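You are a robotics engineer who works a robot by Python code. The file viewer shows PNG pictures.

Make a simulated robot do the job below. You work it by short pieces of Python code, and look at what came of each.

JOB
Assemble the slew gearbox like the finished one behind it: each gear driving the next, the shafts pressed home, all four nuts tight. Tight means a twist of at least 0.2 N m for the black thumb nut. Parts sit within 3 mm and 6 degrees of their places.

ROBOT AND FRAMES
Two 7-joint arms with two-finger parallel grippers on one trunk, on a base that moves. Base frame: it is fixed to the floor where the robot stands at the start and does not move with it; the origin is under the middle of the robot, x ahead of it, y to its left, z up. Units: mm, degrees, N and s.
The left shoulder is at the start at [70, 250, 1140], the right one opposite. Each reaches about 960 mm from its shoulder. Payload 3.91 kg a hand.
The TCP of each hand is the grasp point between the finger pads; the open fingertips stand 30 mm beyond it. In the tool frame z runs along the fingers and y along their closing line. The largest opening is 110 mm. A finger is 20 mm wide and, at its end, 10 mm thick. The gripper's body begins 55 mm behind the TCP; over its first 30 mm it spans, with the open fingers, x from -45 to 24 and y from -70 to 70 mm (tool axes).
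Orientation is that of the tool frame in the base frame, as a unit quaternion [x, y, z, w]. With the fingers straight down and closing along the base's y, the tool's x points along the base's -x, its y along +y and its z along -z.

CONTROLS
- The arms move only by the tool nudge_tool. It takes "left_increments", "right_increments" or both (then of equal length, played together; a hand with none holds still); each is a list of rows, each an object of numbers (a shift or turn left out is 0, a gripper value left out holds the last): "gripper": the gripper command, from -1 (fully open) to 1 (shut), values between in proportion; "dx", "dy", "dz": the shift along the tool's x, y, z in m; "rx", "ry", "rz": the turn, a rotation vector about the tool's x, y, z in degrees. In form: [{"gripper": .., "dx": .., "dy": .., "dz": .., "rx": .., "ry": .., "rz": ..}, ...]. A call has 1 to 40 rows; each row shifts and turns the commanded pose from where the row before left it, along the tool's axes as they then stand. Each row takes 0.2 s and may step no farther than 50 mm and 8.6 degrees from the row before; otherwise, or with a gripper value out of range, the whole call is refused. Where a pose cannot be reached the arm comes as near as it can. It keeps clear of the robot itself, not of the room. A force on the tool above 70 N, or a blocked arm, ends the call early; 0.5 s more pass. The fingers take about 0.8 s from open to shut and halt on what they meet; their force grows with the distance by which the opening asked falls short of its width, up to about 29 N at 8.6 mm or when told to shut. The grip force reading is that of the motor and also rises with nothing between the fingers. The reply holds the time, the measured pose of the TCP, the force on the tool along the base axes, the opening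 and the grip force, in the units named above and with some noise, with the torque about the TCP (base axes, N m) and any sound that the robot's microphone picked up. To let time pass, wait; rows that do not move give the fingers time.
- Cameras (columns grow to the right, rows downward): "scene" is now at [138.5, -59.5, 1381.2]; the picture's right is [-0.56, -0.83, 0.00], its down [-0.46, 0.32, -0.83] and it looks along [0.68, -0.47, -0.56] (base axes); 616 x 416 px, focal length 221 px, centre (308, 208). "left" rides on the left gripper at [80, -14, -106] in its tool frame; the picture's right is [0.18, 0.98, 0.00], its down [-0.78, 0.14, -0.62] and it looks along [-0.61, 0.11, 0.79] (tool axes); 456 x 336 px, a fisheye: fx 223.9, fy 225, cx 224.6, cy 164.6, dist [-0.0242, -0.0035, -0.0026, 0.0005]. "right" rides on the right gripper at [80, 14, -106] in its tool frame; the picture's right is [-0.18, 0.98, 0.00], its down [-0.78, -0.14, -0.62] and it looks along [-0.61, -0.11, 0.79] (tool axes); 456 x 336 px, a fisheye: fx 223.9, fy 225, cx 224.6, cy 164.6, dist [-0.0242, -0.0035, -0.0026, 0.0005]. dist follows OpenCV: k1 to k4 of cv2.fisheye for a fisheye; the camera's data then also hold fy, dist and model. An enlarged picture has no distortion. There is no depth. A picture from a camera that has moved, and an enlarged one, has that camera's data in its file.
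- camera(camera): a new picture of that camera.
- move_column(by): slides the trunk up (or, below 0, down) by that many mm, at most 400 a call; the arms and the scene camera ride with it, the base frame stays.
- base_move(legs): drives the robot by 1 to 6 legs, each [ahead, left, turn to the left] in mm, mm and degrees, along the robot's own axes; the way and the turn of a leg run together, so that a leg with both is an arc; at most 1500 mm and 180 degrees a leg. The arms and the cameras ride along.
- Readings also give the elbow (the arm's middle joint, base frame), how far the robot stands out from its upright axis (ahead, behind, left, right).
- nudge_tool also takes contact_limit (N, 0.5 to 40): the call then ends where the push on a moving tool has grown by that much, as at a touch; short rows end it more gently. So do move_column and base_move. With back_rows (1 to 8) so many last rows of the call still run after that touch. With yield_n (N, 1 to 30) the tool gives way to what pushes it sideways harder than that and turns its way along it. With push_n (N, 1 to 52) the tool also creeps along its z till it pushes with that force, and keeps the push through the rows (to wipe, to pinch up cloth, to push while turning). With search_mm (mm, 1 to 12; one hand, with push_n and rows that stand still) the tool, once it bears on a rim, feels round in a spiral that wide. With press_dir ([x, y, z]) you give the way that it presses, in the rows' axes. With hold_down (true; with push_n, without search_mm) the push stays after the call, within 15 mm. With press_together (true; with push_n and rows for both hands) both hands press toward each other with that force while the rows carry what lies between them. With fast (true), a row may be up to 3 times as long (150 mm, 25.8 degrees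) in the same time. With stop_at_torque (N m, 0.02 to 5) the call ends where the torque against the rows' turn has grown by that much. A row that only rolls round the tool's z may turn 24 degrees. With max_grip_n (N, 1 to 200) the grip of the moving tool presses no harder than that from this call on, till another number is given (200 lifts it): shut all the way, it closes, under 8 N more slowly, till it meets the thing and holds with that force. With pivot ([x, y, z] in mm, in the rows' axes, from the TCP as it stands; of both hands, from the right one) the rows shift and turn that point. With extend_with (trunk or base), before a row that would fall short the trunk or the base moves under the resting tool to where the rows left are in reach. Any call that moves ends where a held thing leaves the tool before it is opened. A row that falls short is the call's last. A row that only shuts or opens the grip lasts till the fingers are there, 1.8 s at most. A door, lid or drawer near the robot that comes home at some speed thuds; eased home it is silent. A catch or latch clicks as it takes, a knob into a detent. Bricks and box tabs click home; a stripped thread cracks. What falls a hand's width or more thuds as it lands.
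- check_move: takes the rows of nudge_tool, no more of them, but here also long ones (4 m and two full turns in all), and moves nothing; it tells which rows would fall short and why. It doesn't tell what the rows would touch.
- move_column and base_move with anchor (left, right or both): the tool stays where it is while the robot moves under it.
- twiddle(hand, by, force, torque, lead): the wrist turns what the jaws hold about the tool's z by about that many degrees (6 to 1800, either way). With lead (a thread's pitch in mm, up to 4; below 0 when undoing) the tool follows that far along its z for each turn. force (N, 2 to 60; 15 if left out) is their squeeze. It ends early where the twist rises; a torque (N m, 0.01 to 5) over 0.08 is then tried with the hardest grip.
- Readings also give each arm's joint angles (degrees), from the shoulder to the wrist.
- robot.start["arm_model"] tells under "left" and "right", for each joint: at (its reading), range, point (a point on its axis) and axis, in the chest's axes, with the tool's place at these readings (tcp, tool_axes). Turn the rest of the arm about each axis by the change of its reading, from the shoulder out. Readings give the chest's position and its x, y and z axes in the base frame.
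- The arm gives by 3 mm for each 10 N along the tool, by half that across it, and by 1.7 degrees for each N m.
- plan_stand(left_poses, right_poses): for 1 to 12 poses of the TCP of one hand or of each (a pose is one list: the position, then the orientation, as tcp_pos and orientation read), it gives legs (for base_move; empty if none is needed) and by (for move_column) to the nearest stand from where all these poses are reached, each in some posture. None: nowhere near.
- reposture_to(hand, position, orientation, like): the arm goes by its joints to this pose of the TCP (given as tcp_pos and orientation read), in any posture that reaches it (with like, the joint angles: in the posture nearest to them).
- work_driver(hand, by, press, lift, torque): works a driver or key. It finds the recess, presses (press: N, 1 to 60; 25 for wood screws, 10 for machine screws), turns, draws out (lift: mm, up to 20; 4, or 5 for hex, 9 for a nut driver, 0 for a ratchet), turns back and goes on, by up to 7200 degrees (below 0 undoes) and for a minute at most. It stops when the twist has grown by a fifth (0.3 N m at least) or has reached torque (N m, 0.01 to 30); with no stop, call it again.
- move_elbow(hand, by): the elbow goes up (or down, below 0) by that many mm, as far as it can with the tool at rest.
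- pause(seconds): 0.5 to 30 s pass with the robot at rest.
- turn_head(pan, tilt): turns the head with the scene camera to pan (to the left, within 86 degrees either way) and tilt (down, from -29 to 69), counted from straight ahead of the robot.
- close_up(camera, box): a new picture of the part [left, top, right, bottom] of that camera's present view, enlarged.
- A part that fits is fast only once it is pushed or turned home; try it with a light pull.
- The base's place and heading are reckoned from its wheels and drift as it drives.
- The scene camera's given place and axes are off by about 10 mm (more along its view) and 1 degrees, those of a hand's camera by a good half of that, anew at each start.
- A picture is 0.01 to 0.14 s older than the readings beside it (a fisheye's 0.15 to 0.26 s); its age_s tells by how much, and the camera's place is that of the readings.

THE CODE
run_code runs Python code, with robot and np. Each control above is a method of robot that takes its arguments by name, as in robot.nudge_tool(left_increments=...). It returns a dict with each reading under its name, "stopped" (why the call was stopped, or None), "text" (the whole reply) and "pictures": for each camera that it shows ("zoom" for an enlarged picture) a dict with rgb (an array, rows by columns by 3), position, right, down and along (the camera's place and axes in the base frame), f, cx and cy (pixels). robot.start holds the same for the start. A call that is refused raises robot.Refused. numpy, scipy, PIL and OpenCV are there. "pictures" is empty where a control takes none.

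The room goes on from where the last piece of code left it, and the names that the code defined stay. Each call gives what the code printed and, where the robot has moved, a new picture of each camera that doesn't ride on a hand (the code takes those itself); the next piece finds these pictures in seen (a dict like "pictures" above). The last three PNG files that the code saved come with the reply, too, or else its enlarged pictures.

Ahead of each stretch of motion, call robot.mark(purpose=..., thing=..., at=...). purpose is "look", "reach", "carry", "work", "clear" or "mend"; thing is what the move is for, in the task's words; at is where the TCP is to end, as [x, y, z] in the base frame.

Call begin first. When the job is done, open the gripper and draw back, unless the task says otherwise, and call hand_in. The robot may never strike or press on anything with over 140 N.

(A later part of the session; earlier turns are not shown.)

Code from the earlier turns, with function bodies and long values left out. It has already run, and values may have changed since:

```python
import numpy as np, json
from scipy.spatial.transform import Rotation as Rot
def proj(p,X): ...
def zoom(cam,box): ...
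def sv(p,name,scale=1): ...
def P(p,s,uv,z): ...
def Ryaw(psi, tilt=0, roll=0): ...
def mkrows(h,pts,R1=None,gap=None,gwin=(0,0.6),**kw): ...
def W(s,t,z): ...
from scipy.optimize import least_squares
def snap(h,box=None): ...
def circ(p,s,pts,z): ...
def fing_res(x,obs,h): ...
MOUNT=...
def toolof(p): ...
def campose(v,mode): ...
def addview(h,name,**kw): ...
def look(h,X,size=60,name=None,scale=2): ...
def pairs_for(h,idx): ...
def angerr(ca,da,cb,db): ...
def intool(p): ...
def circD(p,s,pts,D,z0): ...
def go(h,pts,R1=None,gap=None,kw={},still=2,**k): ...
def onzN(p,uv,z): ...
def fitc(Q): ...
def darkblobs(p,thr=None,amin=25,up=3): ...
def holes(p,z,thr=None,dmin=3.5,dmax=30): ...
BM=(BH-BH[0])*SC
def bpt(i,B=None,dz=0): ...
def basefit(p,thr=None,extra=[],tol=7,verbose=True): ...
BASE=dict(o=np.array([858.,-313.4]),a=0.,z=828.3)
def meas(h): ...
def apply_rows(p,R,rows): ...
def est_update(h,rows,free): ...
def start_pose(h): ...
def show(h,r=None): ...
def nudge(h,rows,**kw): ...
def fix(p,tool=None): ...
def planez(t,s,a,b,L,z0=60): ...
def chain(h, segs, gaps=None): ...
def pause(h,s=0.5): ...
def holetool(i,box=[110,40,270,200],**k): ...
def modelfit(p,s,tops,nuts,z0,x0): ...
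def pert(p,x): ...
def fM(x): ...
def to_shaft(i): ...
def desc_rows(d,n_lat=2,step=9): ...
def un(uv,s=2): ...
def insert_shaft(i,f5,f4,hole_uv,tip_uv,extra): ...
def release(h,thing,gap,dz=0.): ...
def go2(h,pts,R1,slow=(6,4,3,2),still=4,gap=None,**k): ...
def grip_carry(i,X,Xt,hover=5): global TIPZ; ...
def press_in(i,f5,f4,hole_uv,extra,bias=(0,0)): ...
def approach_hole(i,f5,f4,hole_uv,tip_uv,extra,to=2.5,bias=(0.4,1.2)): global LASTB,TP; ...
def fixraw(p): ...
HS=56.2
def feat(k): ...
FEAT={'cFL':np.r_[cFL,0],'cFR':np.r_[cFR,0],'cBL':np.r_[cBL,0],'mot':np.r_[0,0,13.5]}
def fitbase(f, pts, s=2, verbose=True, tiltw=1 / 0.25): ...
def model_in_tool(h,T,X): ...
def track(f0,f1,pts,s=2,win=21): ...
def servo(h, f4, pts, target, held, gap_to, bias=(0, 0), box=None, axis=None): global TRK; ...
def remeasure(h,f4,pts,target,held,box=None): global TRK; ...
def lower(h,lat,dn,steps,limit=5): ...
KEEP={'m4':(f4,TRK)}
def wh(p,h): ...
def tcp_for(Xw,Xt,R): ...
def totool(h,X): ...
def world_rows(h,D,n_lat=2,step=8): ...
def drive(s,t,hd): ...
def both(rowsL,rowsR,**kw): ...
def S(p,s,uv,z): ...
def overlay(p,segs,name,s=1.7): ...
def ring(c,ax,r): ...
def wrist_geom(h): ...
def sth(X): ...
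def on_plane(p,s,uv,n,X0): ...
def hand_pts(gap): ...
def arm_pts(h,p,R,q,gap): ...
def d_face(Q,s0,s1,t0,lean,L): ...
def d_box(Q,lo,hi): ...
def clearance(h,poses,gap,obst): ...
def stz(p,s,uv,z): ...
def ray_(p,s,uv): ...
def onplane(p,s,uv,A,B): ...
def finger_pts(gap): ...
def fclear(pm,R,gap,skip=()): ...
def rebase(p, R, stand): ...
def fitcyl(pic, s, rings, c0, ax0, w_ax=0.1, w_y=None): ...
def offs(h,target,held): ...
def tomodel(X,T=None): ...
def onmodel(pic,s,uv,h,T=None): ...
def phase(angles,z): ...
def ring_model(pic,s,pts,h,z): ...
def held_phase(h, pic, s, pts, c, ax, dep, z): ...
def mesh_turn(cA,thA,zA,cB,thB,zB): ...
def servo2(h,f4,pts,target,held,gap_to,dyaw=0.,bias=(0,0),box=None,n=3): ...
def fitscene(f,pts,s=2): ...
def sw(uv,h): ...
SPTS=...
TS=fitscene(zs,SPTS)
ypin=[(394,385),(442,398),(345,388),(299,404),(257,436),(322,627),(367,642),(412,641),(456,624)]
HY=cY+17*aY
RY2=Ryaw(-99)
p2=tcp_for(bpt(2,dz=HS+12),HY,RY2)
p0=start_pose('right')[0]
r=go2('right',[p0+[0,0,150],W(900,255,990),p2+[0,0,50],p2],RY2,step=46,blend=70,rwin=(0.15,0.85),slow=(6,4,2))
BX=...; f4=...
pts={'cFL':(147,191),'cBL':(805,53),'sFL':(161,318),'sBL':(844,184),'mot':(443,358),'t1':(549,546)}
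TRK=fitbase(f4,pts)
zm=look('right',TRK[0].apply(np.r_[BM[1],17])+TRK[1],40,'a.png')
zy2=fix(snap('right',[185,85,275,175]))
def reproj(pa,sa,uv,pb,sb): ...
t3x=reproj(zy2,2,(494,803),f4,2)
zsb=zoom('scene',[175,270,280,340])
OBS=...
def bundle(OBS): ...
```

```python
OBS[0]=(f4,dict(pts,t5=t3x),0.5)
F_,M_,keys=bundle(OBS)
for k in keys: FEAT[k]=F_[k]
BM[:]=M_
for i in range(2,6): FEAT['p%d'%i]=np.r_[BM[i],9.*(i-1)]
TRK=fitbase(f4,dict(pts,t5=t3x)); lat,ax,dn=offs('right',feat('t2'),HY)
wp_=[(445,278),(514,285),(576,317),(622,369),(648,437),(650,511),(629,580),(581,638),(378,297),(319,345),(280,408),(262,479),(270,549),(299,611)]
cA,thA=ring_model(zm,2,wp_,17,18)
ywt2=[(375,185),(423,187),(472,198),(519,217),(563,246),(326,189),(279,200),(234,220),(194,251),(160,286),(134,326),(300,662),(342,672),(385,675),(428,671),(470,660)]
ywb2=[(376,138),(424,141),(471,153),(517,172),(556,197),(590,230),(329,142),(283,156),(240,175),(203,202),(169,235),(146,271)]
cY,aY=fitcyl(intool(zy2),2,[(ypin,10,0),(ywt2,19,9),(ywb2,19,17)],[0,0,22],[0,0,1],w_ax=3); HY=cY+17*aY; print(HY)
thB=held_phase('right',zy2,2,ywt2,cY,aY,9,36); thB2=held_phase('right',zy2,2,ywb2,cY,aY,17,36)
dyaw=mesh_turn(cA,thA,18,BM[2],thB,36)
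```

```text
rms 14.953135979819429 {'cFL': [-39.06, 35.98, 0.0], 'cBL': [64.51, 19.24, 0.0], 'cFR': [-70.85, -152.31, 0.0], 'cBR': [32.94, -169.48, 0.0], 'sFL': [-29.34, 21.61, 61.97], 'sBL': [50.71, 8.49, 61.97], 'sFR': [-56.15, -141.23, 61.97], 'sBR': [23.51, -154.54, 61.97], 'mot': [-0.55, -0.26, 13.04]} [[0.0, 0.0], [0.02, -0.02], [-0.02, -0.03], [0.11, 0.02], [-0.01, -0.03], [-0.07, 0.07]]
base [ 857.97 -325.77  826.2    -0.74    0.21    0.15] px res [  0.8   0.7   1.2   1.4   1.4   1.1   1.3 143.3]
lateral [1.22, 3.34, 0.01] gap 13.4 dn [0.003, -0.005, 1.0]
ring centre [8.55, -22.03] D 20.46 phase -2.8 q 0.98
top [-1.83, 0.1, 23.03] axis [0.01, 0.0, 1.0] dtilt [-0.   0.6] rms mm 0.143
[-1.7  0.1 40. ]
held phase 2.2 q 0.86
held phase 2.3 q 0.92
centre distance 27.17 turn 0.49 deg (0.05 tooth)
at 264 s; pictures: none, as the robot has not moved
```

```python
print({k:np.round(proj(zy2,TRK[0].apply(feat(k))+TRK[1])[0]*2) for k in ['t2','t3','t4','t5','p3','p4','p5','sFR']})
OBS[0]=(f4,dict(pts),0.5)
F_,M_,keys=bundle(OBS)
for k in keys: FEAT[k]=F_[k]
BM[:]=M_
for i in range(2,6): FEAT['p%d'%i]=np.r_[BM[i],9.*(i-1)]
TRK=fitbase(f4,pts); lat,ax,dn=offs('right',feat('t2'),HY)
cA,thA=ring_model(zm,2,wp_,17,18); thB=held_phase('right',zy2,2,ywt2,cY,aY,9,36); dyaw=mesh_turn(BM[1],thA,18,BM[2],thB,36)
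print({k:np.round(proj(zy2,TRK[0].apply(feat(k))+TRK[1])[0]*2) for k in ['t2','t3','t4','t5','p3','p4','p5','sFR']})
```

```text
{'t2': array([422., 291.]), 't3': array([666., 526.]), 't4': array([491., 793.]), 't5': array([725., 988.]), 'p3': array([624., 322.]), 'p4': array([479., 616.]), 'p5': array([701., 857.]), 'sFR': array([ 311., 1276.])}
rms 0.5060411956348649 {'cFL': [-38.68, 35.89, 0.0], 'cBL': [64.32, 18.75, 0.0], 'cFR': [-70.95, -152.17, 0.0], 'cBR': [32.67, -169.57, 0.0], 'sFL': [-29.0, 21.41, 61.84], 'sBL': [50.46, 7.97, 61.84], 'sFR': [-56.06, -140.98, 61.84], 'sBR': [23.44, -154.49, 61.84], 'mot': [-0.48, -0.35, 13.09]} [[0.0, 0.0], [-0.04, -0.03], [-0.02, 0.08], [0.03, 0.05], [-0.0, -0.01], [0.03, -0.06]]
base [ 857.97 -325.58  827.6    -0.42    0.      0.18] px res [0.3 1.  0.7 0.6 1.8 0.3 0.3]
lateral [1.72, 3.52, 0.02] gap 11.8 dn [-0.0, -0.005, 1.0]
ring centre [8.43, -21.95] D 20.30 phase -3.1 q 0.98
held phase 1.9 q 0.86
centre distance 27.06 turn 2.57 deg (0.26 tooth)
{'t2': array([424., 294.]), 't3': array([672., 530.]), 't4': array([497., 802.]), 't5': array([734., 997.]), 'p3': array([629., 325.]), 'p4': array([484., 623.]), 'p5': array([709., 864.]), 'sFR': array([ 318., 1286.])}
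at 264 s; pictures: none, as the robot has not moved
```

```python
for uv in ywt2[:5]+ywb2[:6]:
    held_phase('right',zy2,2,[uv],cY,aY,9 if uv in ywt2 else 17,36)
f4,pts,lat,ax,dn=servo2('right',f4,pts,feat('t2'),HY,4,2.0,box=BX,bias=(0,-0.6))
zs=zoom('scene',[195,280,240,310]); sv(zs,'a.png',2)
```

```text
held phase 2.4 q 1.00
held phase 3.2 q 1.00
held phase 3.5 q 1.00
held phase 3.5 q 1.00
held phase 2.9 q 1.00
held phase 2.3 q 1.00
held phase 2.6 q 1.00
held phase 2.8 q 1.00
held phase 2.5 q 1.00
held phase 2.7 q 1.00
held phase 2.4 q 1.00
right t 265.0 pos [ 846.36 -365.23  927.02] yaw -97.08 lean [ 0.15 -0.08] F [0.1, -0.7, 0.6] T [-0.01, -0.02, -0.01] gap 15.7 gf 21.7 stopped: None
   innov [-1.1  0.2 -1.7] [-0.09, -0.14, 0.04]
   meanF [0.18, 0.19, -0.44]
base [ 857.95 -324.66  828.06   -0.45    0.19    0.07] px res [0.5 0.5 0.1 0.4 7.3 0.5 1.1]
tracked ['cFL', 'cBL', 'sFL', 'sBL', 'mot', 't1', 'p2'] lateral [ 1.3  0.2 -0. ] gap 2.8
at 265 s; pictures: scene, b.png, a.png
```

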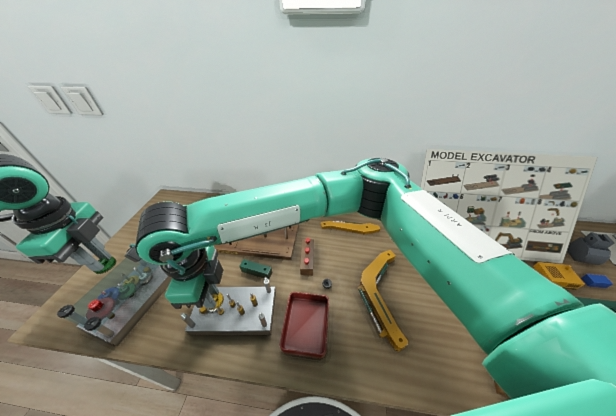

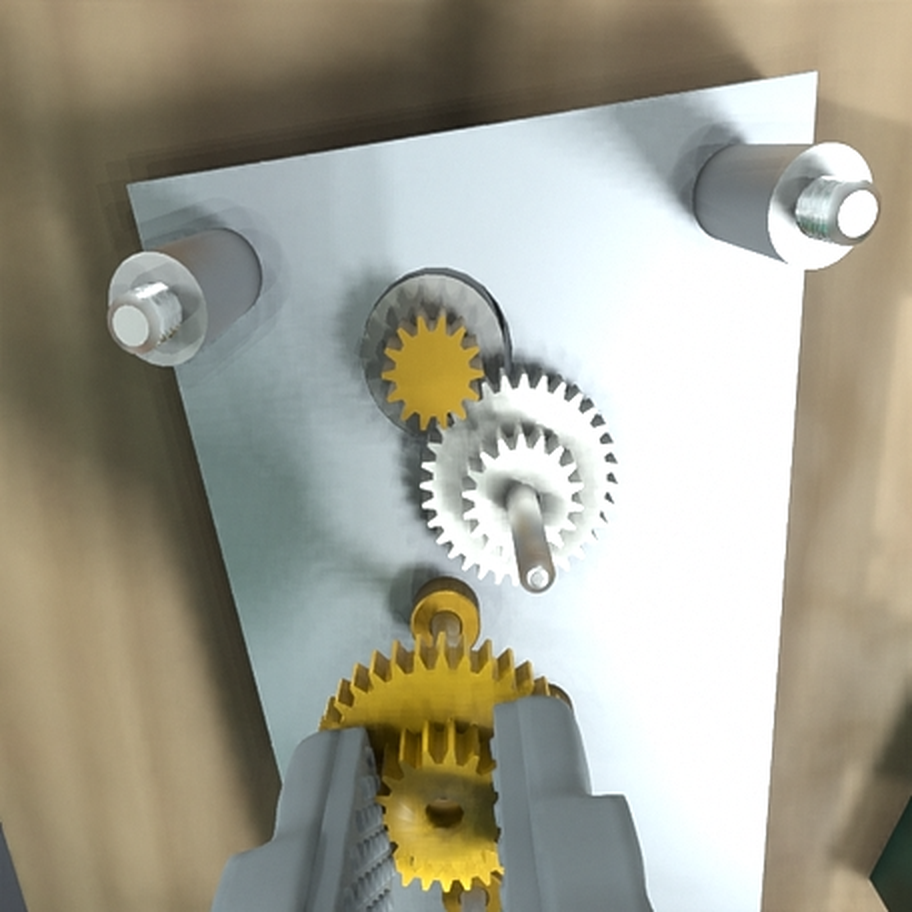

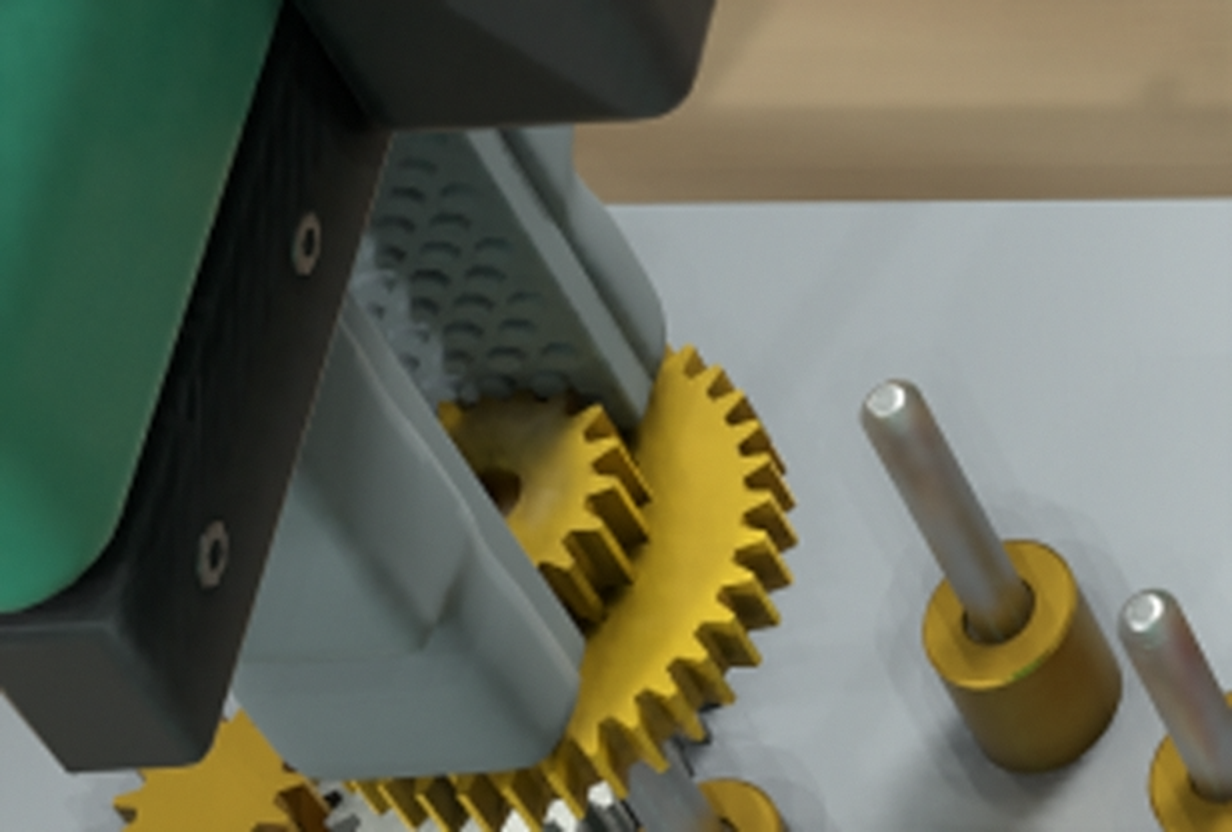

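```python
def scene_anchor(zs,pts):
    # keep the orientation of TS; shift it across the view so that these features fit
    global TS
    Rb,ob=TS; M=np.array([feat(k) for k in pts]); U=np.array([un(uv,2) for uv in pts.values()])
    s_=least_squares(lambda x:np.r_[((proj(zs,Rb.apply(M)+ob+x)-U)/0.7).ravel(),(x@zs['along'])/3],np.zeros(3))
    TS=(Rb,ob+s_.x); print('shift',np.round(s_.x,1),'res',np.round(s_.fun[:-1]*1.4,1))
def cross(h,zs,rings,held,target):
    # rings: [(pts,r,height over the held point)]
    def cs(hb):
        Q=[(onmodel(zs,2,uv,hb+dz,TS)[:2],r) for pp,r,dz in rings for uv in pp]; X=np.array([q for q,_ in Q]); rr=np.array([r for _,r in Q])
        s_=least_squares(lambda x:np.linalg.norm(X-x,axis=1)-rr,target[:2],loss='soft_l1',f_scale=0.15); return np.r_[s_.x,hb],s_.fun.std()
    p,R=start_pose(h); o=tomodel(p+R.apply(MOUNT[h][0])); H=tomodel(p+R.apply(held)); d=H-o
    ch=lambda hb:o+d*(hb-o[2])/d[2]
    hs=np.arange(H[2]-4,H[2]+4,0.1); e=[np.linalg.norm(cs(x)[0]-ch(x)) for x in hs]; hb=hs[int(np.argmin(e))]
    print('hand only',np.round(H-target,2).tolist(),'| both: scene',np.round(cs(hb)[0]-target,2).tolist(),'hand',np.round(ch(hb)-target,2).tolist(),'rms %.2f'%cs(hb)[1])
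    X=(cs(hb)[0]+ch(hb))/2; return totool(h,TRK[0].apply(X)+TRK[1])
scene_anchor(zs,{'t3':(886,400),'t4':(1143,610)})
HY2=cross('right',zs,[([(794,503),(793,541),(790,580),(777,621),(757,660),(732,699),(700,738),(622,799),(582,819)],19,0),([(691,348),(720,369),(741,396),(756,427),(767,461),(768,499),(765,540),(753,579),(734,620)],19,8),([(597,408),(615,442),(615,489),(598,530)],10,17)],HY,feat('t2'))
print(HY,HY2); lat,ax,dn=offs('right',feat('t2'),HY2)
```

```text
shift [ 0.7  0.4 -1.1] res [-0.1 -0.5  0.1  0.5]
hand only [-0.38, -1.29, 2.85] | both: scene [-0.75, -1.7, 1.65] hand [-0.56, -1.89, 1.65] rms 0.16
[-1.7  0.1 40. ] [-2.2 -0.1 41.2]
lateral [1.85, 0.44, -0.01] gap 1.6 dn [0.004, -0.004, 1.0]
at 265 s; pictures: none, as the robot has not moved
```

```python
r=lower('right',np.array([1.75,0.4,0]),dn,[0,0.5,1.5,2,3,4,5,5,5,5,4,3,3,3,2,1.5,1],limit=6)
zg=fix(snap('right',[160,50,290,180])); sv(zg,'a.png',2)
zs=zoom('scene',[185,280,245,320]); sv(zs,'b.png',1.5)
```

```text
right t 268.9 pos [ 846.72 -363.23  879.24] yaw -97.09 lean [ 0.1  -0.14] F [-3.1, -1.1, 0.2] T [-0.01, 0.04, 0.01] gap 15.7 gf 21.1 stopped: None
   innov [-0.4  0.3  1.5] [0.14, -0.18, 0.02]
went down 47.8 of 48.5
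at 269 s; pictures: scene, a.png, b.png
```

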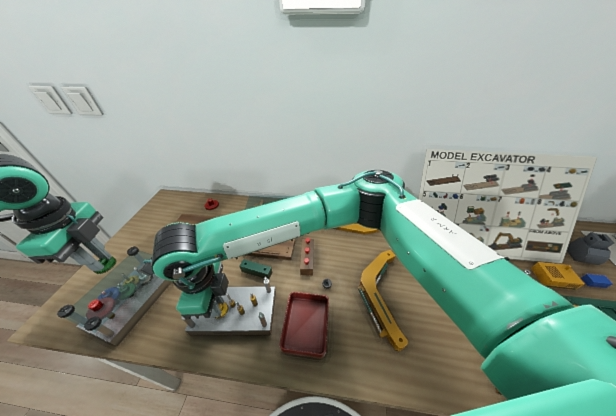

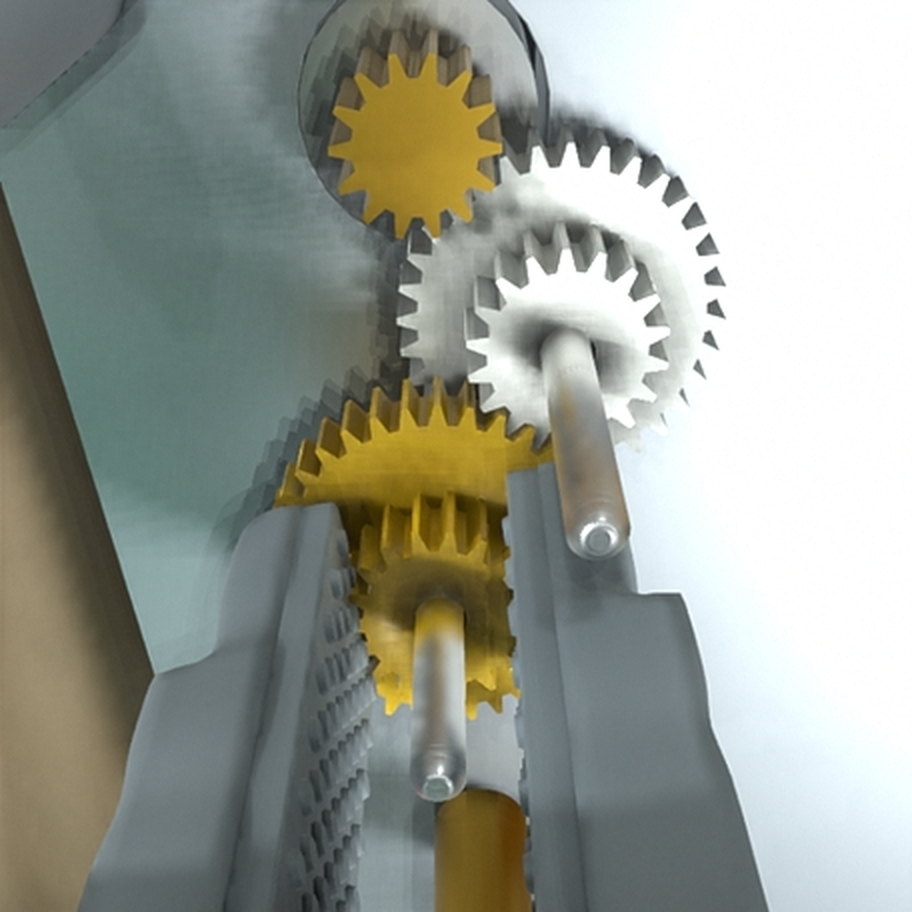

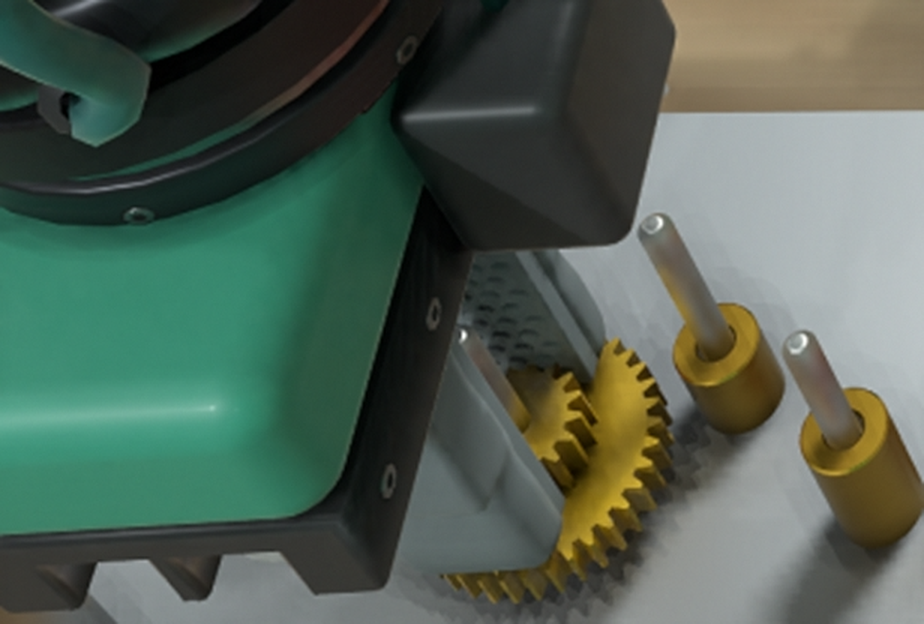

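```python
zb=zoom('scene',[430,262,520,322]); sv(zb,'a.png',1.5)
zg=fix(snap('left',[180,85,270,175])); sv(zg,'b.png',2)
```

```text
at 269 s; pictures: a.png, b.png
```

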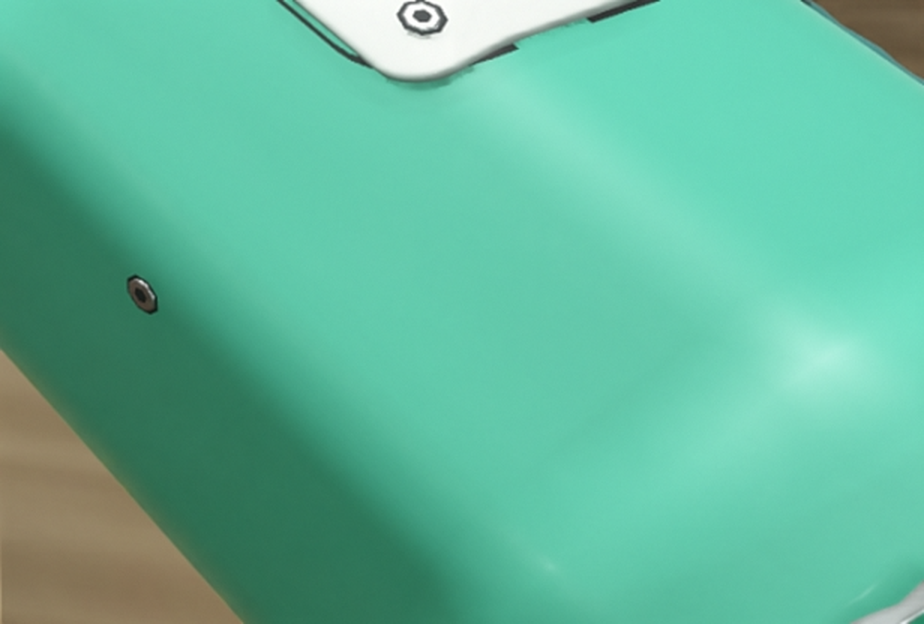

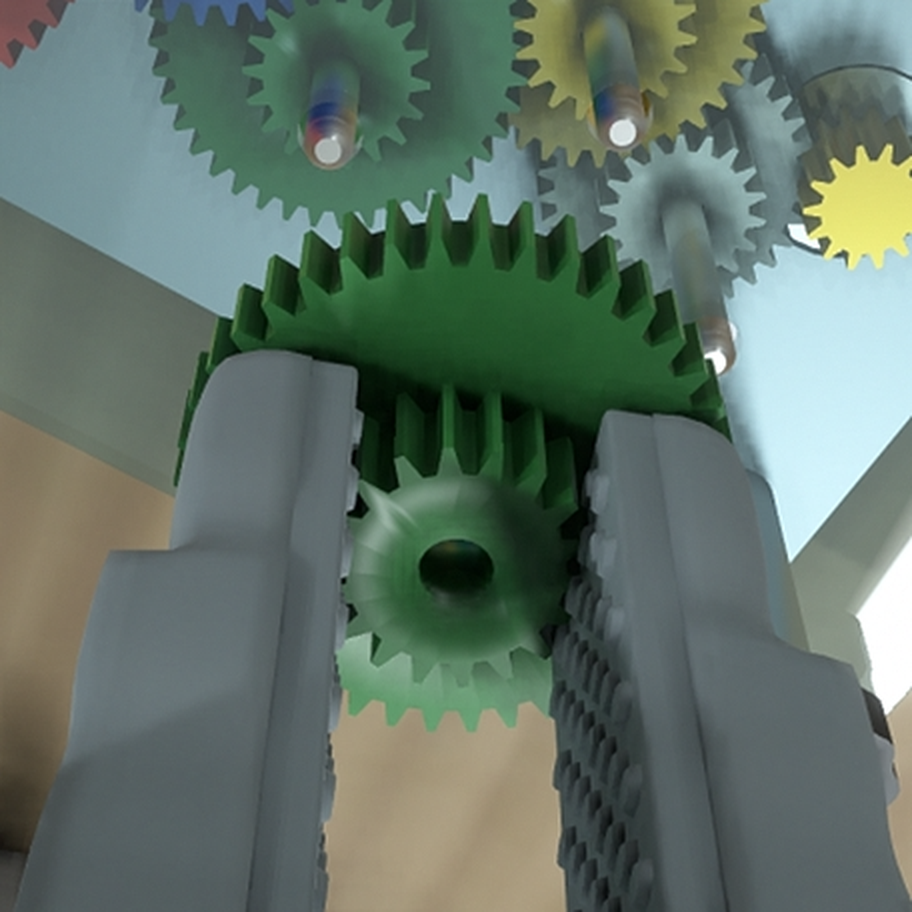

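```python
gpin=[(448,449),(496,452),(399,457),(357,481),(375,662),(417,680),(462,686),(508,677)]
gwt=[(436,240),(481,239),(527,247),(570,262),(611,282),(646,310),(676,341),(391,246),(345,260),(304,280),(266,307),(236,338),(351,713),(391,724),(431,731),(472,731),(511,726)]
gwb=[(437,194),(482,194),(527,202),(569,215),(609,236),(643,261),(671,291),(392,200),(349,212),(309,231),(274,255),(244,284),(220,317)]
cG,aG=fitcyl(intool(zg),2,[(gpin,10,0),(gwt,21,9),(gwb,21,17)],[0,0,22],[0,0,1],w_ax=3); HG=cG+17*aG; print(HG)
sc=robot.camera(camera='scene')['pictures']['scene']; BG=P(sc,1,(461,296),812); print('blue',BG,sth(BG),'apple',P(sc,1,(495,290),835))
HG=HG+1.3*np.array([-0.5,0.1,1.])
RG3=Ryaw(-97); tg=TRK[0].apply(feat('t3'))+TRK[1]; p3=tcp_for(tg+[0,0,10],HG,RG3)
RB=Ryaw(-97); pb=np.r_[BG[:2],905]
p0=start_pose('right')[0]
rowsR=mkrows('right',[p0+[0,0,95],W(900,245,975),pb+[0,0,45],pb],RB,gap=34,gwin=(0.3,0.8),blend=40)+[{}]*3
rowsL=mkrows('left',[p3+[0,10,42],p3+[0,0,12]],RG3,step=34,blend=40)
rowsL=[{}]*6+rowsL+[dict(dz=s_/1000) for s_ in (5,4,3)]+[{}]*4
print(len(rowsR),len(rowsL),robot.check_move(left_increments=rowsL)['text'],robot.check_move(right_increments=rowsR)['text'])
```

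```text
top [-1.22, 0.04, 22.9] axis [0.008, -0.004, 1.0] dtilt [0.2 0.5] rms mm 0.111
[-1.1 -0.  39.9]
blue [ 789.2 -972.8  812. ] [[1086.3  234.8   12. ]] apple [  780.1 -1050.7   835. ]
23 24 left hand would fall short: row 13, 14, 15, 16, 17, 18, 19 (row 13: the arm would meet the other arm; short by 31.0 mm and 0.0 degrees; the last pose is in reach with the trunk moved by -250.0 mm; with extend_with the robot looks for a place from which the rows are in reach) every row is in reach
at 269 s; pictures: scene
```

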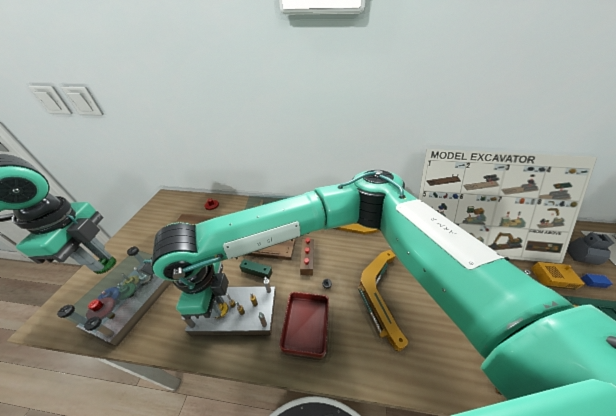

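```python
release('right','yellow gear',26)
p0=start_pose('right')[0]
rowsR=mkrows('right',[p0+[0,0,95],W(900,245,975),pb+[0,0,45],pb],RB,gap=34,gwin=(0.3,0.8),blend=40)+[{}]*3
robot.mark(purpose='carry',thing='green gear',at=[float(x) for x in p3-[0,0,48]])
r=both([{}]+rowsL,rowsR)
if r:
    BXL=[130,5,290,165]; f4=fix(snap('left',BXL)); sv(f4,'a.png',2)
    z1=look('right',BG,100,'b.png')
    zs=zoom('scene',[195,275,255,315]); sv(zs,'c.png',2)
```

```text
right t 269.5 pos [ 847.25 -363.59  879.43] yaw -97.10 lean [ 0.06 -0.2 ] F [-0.4, -0.7, 0.3] T [0.01, 0.03, -0.01] gap 26.0 gf 0.1 stopped: None
   innov [ 1.1 -0.7  0.4] [0.09, -0.19, 0.04]
   meanF [-1.02, -0.05, 0.54]
left t 275.2 pos [ 859.8  -390.17  935.54] yaw -96.96 lean [ 0.05 -0.05] F [0.6, -0.3, 0.6] T [0.0, -0.01, -0.03] gap 16.2 gf 20.6 stopped: None
    [78.6, 40.7, -79.7, 129.4, 84.7, -97.4, -9.4] [159.9   3.7] 1083.3
right t 275.2 pos [ 790.72 -971.64  902.78] yaw -96.90 lean [0.12 0.  ] F [0.4, -0.1, 0.9] T [-0.01, -0.01, -0.03] gap 34.3 gf 0.0 stopped: None
    [72.3, 97.9, -82.2, 132.9, -95.2, 81.0, -47.6] [1357.5   -9.9] 1151.3
at 275 s; pictures: scene, a.png, b.png, c.png
```

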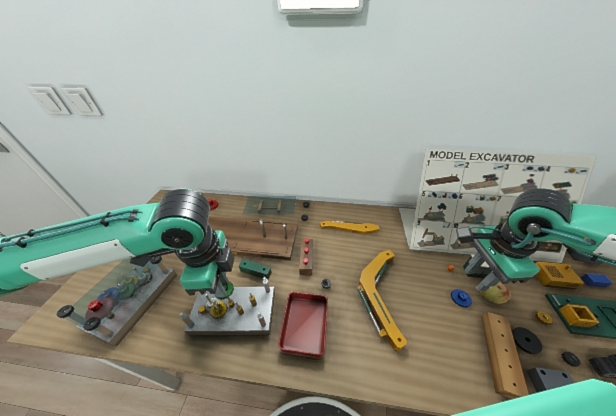

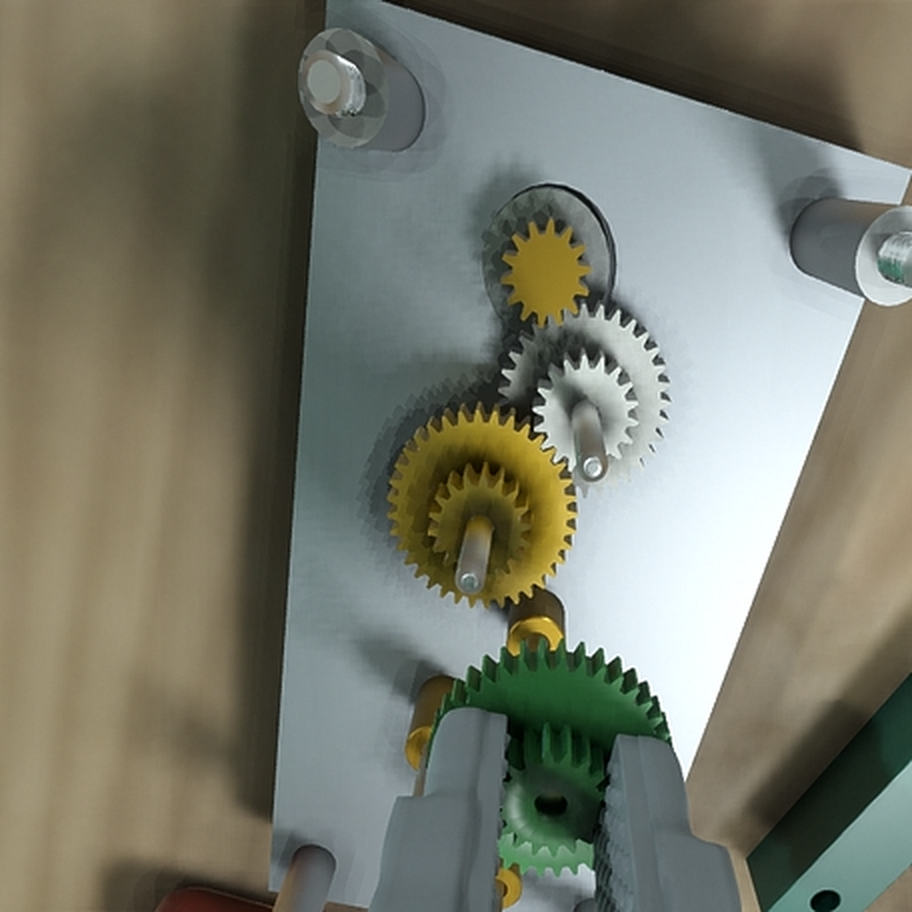

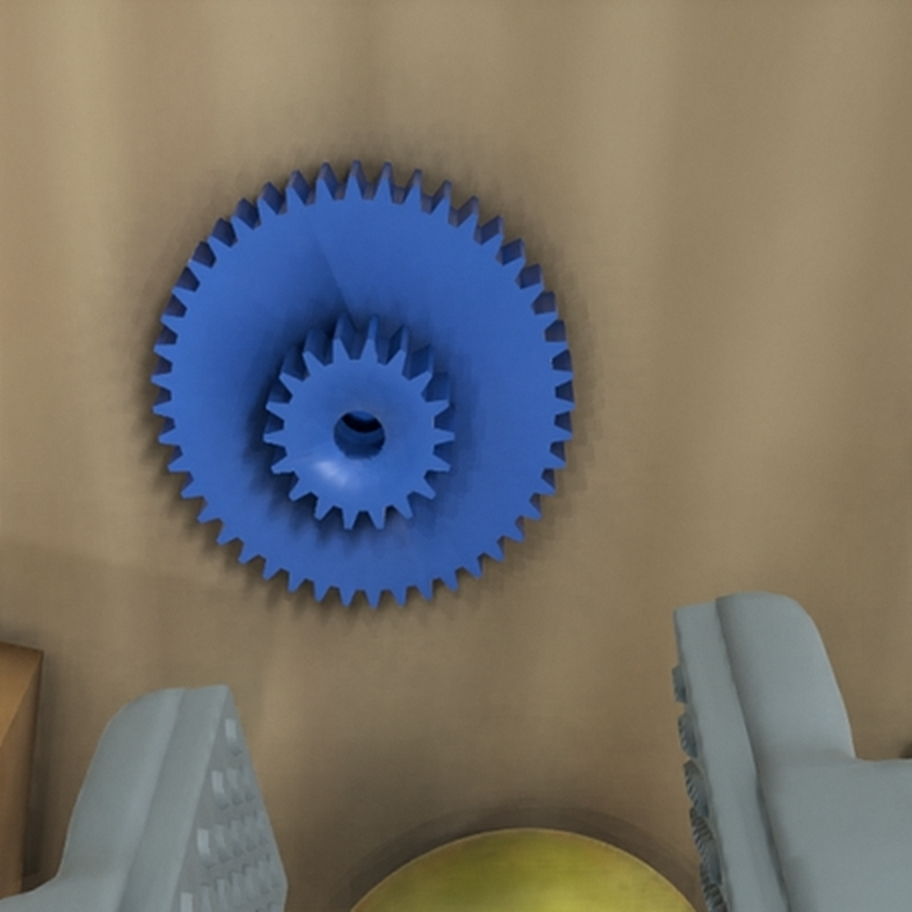

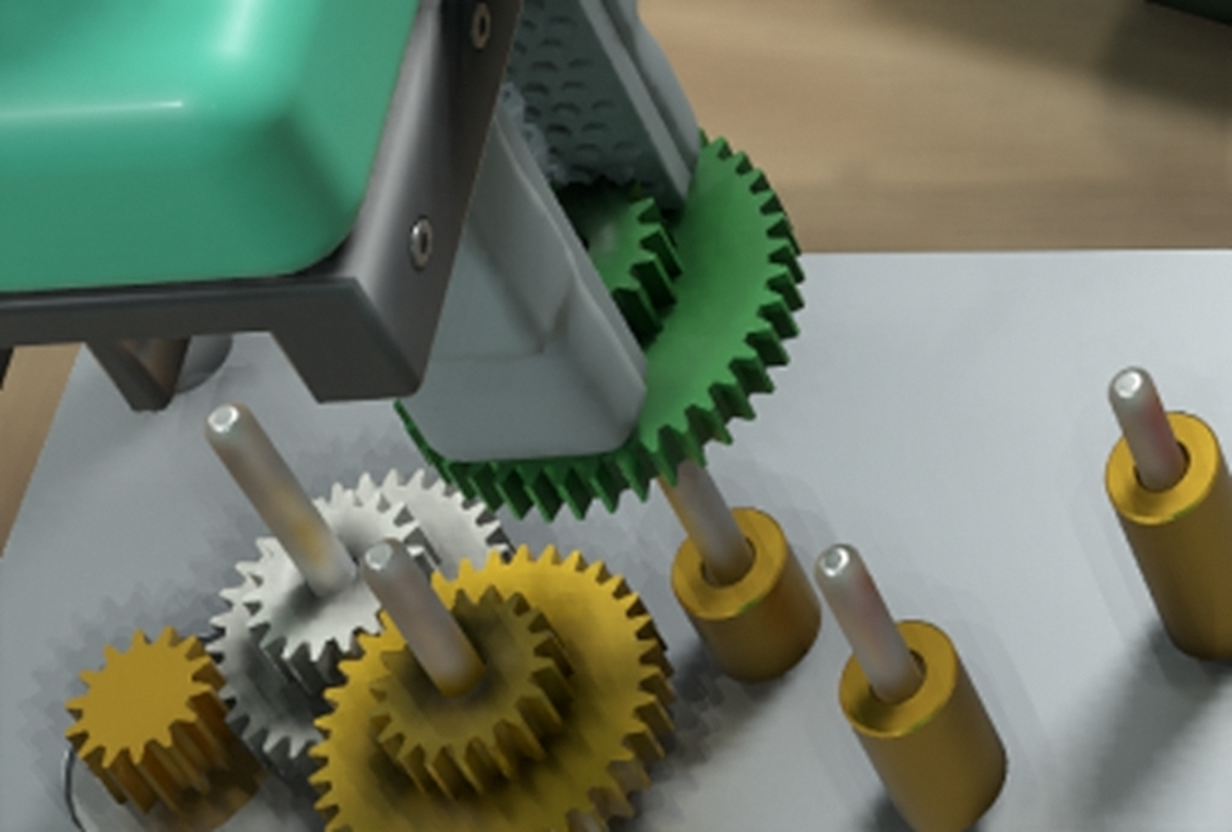

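```python
BXL=[140,0,305,165]; f4=fix(snap('left',BXL)); sv(f4,'a.png',2)
zm=look('left',TRK[0].apply(np.r_[BM[2],26])+TRK[1],44,'b.png')
print({k:np.round(proj(f4,TRK[0].apply(feat(k))+TRK[1])[0]*2) for k in ['t1','t2','mot','sFL','sBL','cFL','cBL']})
```

```text
{'t1': array([526., 477.]), 't2': array([405., 589.]), 'mot': array([481., 289.]), 'sFL': array([269.,  99.]), 'sBL': array([857., 278.]), 'cFL': array([269.,   5.]), 'cBL': array([840., 185.])}
at 275 s; pictures: a.png, b.png
```

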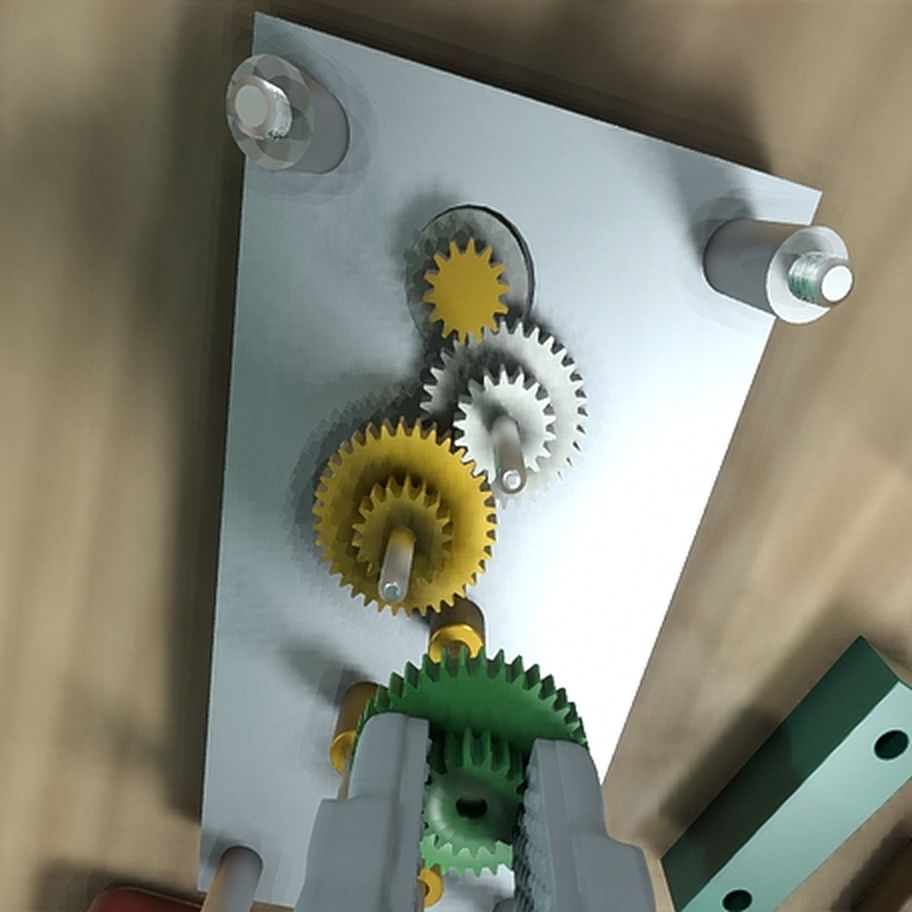

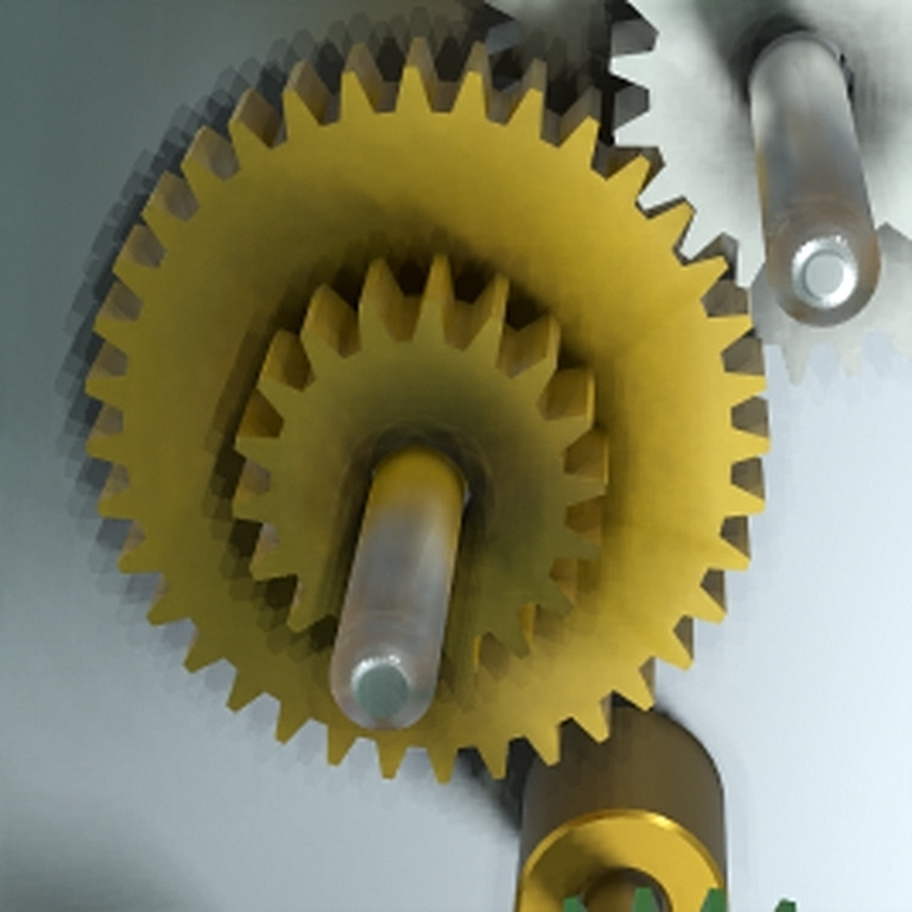

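```python
pts={'cFL':(255,11),'cBL':(822,192),'sFL':(250,106),'sBL':(836,282),'mot':(467,291),'t1':reproj(zm,2,(825,272),f4,2),'t2':reproj(zm,2,(381,690),f4,2)}
TRK=fitbase(f4,pts); OBS.append((f4,dict(pts),0.5))
scene_anchor(zs,{'t1':(224,417),'t2':(379,556),'t4':(835,561),'t5':(1128,382)})
HG0=cG+17*aG
HG=cross('left',zs,[([(803,277),(800,304),(798,331),(787,361),(773,390),(752,417),(728,443),(674,483),(643,500),(612,511),(582,518),(550,519),(520,518)],21,0),([(720,139),(742,153),(762,174),(777,195),(785,222),(787,251),(785,278),(778,306),(763,334),(744,359),(722,387),(692,407)],21,8),([(651,198),(663,231),(660,265),(641,294)],10,17)],HG0,feat('t3'))
print(HG0,HG); lat,ax,dn=offs('left',feat('t3'),HG)
yp=[(432,300),(494,318),(551,363),(590,422),(605,489),(597,552),(569,609),(523,651),(368,305),(311,337),(264,386),(238,447),(234,511),(253,573),(291,624)]
cA,thA=ring_model(zm,2,yp,26,18); print(BM[2])
thB=held_phase('left',zg,2,gwb,cG,aG,17,40); thB2=held_phase('left',zg,2,gwb[:1]+gwb[7:11],cG,aG,17,40)
dyaw=mesh_turn(BM[2],thA,18,BM[3],thB2,40)
```

```text
base [ 855.3  -325.49  827.26   -0.4     0.04    0.28] px res [0.7 2.3 1.2 0.4 2.4 1.1 1.3]
shift [-1.1 -0.6  2. ] res [-0.2  0.3  0.3 -0.6 -0.2 -0.6  0.   0.9]
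hand only [2.75, 1.44, 12.25] | both: scene [2.68, 1.12, 11.45] hand [2.78, 1.0, 11.45] rms 0.41
[-1.1 -0.  39.9] [-1.5 -0.  40.7]
lateral [-1.37, -2.59, -0.01] gap 11.4 dn [0.001, -0.006, 1.0]
ring centre [-10.76, -41.26] D 19.92 phase 7.1 q 0.98
[-10.9 -40.9]
held phase -1.6 q 0.94
held phase -1.9 q 0.99
centre distance 29.18 turn 0.11 deg (0.01 tooth)
at 275 s; pictures: none, as the robot has not moved
```

```python
bpin=[(371,340),(404,351),(431,373),(448,403),(455,436),(450,468),(434,496),(409,516),(380,528),(348,528),(318,517),(292,498),(273,470),(264,440),(267,407),(281,377),(306,353),(338,340)]
bw=[(353,176),(386,178),(417,184),(447,198),(475,214),(500,235),(524,259),(543,285),(558,313),(568,342),(574,372),(575,402),(571,434),(564,462),(554,490),(539,516),(523,540),(501,558),(479,576),(454,589),(428,600),(401,605),(373,607),(347,606),(319,600),(293,590),(266,577),(241,561),(219,542),(199,521),(182,495),(169,468),(158,439),(153,410),(151,379),(154,347),(161,318),(173,289),(189,262),(209,236),(234,214),(261,197),(290,186),(321,178)]
print(len(bw),circD(z1,2,bpin,20,817),circD(z1,2,bw,46,808),circ(z1,2,bw,807.5))
BG=np.r_[circ(z1,2,bw,807.5)[0],816.5]
rowsR=world_rows('right',BG+[0,0,38]-start_pose('right')[0],3,10)
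d=lat+dn*(ax-3.5); rowsL=desc_rows(d,2,4)
n=max(len(rowsR),len(rowsL)); r=both(rowsL+[{}]*(n+3-len(rowsL)),rowsR+[{}]*(n+3-len(rowsR)))
f4,pts,lat,ax,dn=remeasure('left',f4,pts,feat('t3'),HG,BXL)
z1=look('right',BG-[0,0,5],95,'a.png')
```

```text
44 [ 781.4 -961.4  816.2] [ 781.5 -961.1  807.6] (array([ 781.5, -961.2]), np.float64(46.02773500762193))
left t 277.1 pos [ 857.33 -390.74  927.03] yaw -96.91 lean [ 0.08 -0.09] F [-0.9, 0.9, -0.3] T [0.03, 0.0, -0.01] gap 16.2 gf 21.3 stopped: None
    [77.7, 40.6, -80.4, 129.8, 83.4, -96.9, -9.0] [162.3   4.1] 1075.5
right t 277.1 pos [ 783.77 -961.54  855.48] yaw -96.82 lean [ 0.15 -0.03] F [-0.1, 0.7, -0.2] T [-0.02, 0.02, 0.03] gap 34.3 gf 0.1 stopped: None
    [67.3, 96.4, -86.5, 133.4, -101.8, 74.3, -44.6] [1354.8    1.8] 1146.5
base [ 856.11 -325.32  827.86   -0.11   -0.54    0.01] px res [1.4 1.7 0.8 8.5 1.3 0.6]
tracked ['cBL', 'sFL', 'sBL', 'mot', 't1', 't2'] lateral [0.4 0.5 0. ] gap 1.6
at 277 s; pictures: scene, b.png, a.png
```

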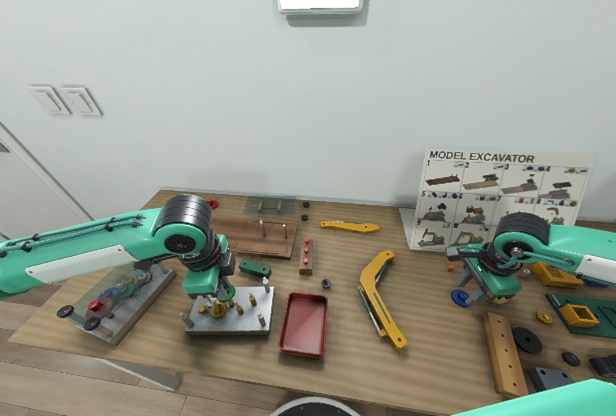

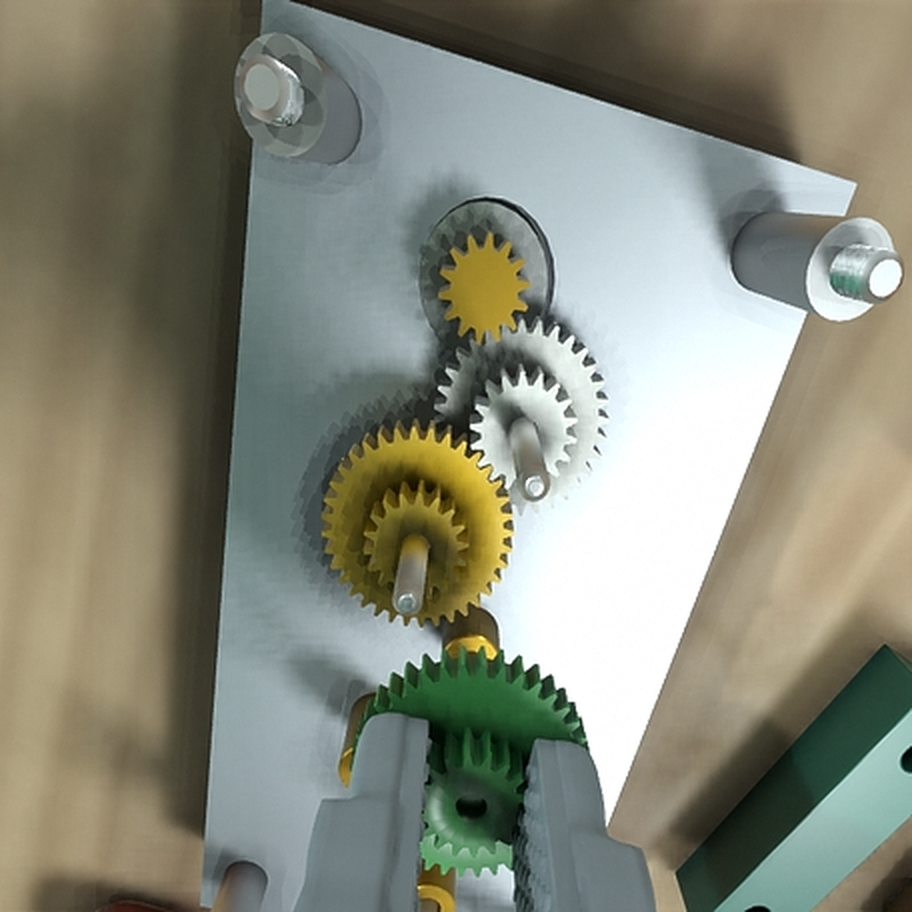

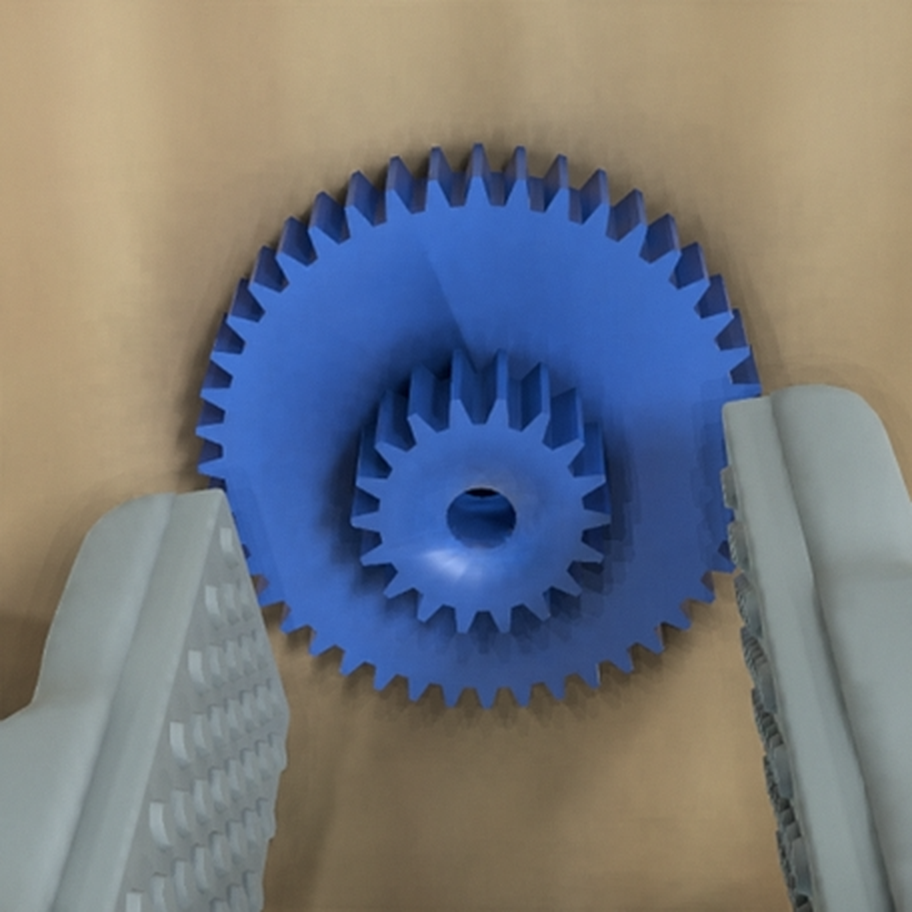

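```python
pts['mot']=(485,287); TRK=fitbase(f4,pts); lat,ax,dn=offs('left',feat('t3'),HG)
tot=ax+38.2-0.6; st=np.array([0.5,1.5,2,3,4,5,5,4,4,3,3,2,1.5,1]); st=st*tot/st.sum()
r=lower('left',lat,dn,[0]+list(st),limit=6)
zg2=fix(snap('left',[160,50,290,180])); sv(zg2,'a.png',2)
zs=zoom('scene',[195,280,255,320]); sv(zs,'b.png',1.5)
```

```text
base [ 855.92 -324.89  827.93   -0.21   -0.15    0.21] px res [2.4 1.7 0.6 3.8 1.2 0.3]
lateral [0.41, 0.39, 0.0] gap 2.0 dn [-0.002, -0.005, 1.0]
left t 280.6 pos [ 857.3  -390.72  887.73] yaw -96.89 lean [ 0.12 -0.14] F [0.8, -1.2, 0.1] T [-0.03, -0.01, 0.01] gap 16.2 gf 21.2 stopped: None
   innov [-0.7 -0.5  0.7] [-0.14, -0.13, -0.06]
went down 39.3 of 39.6
at 281 s; pictures: scene, a.png, b.png
```

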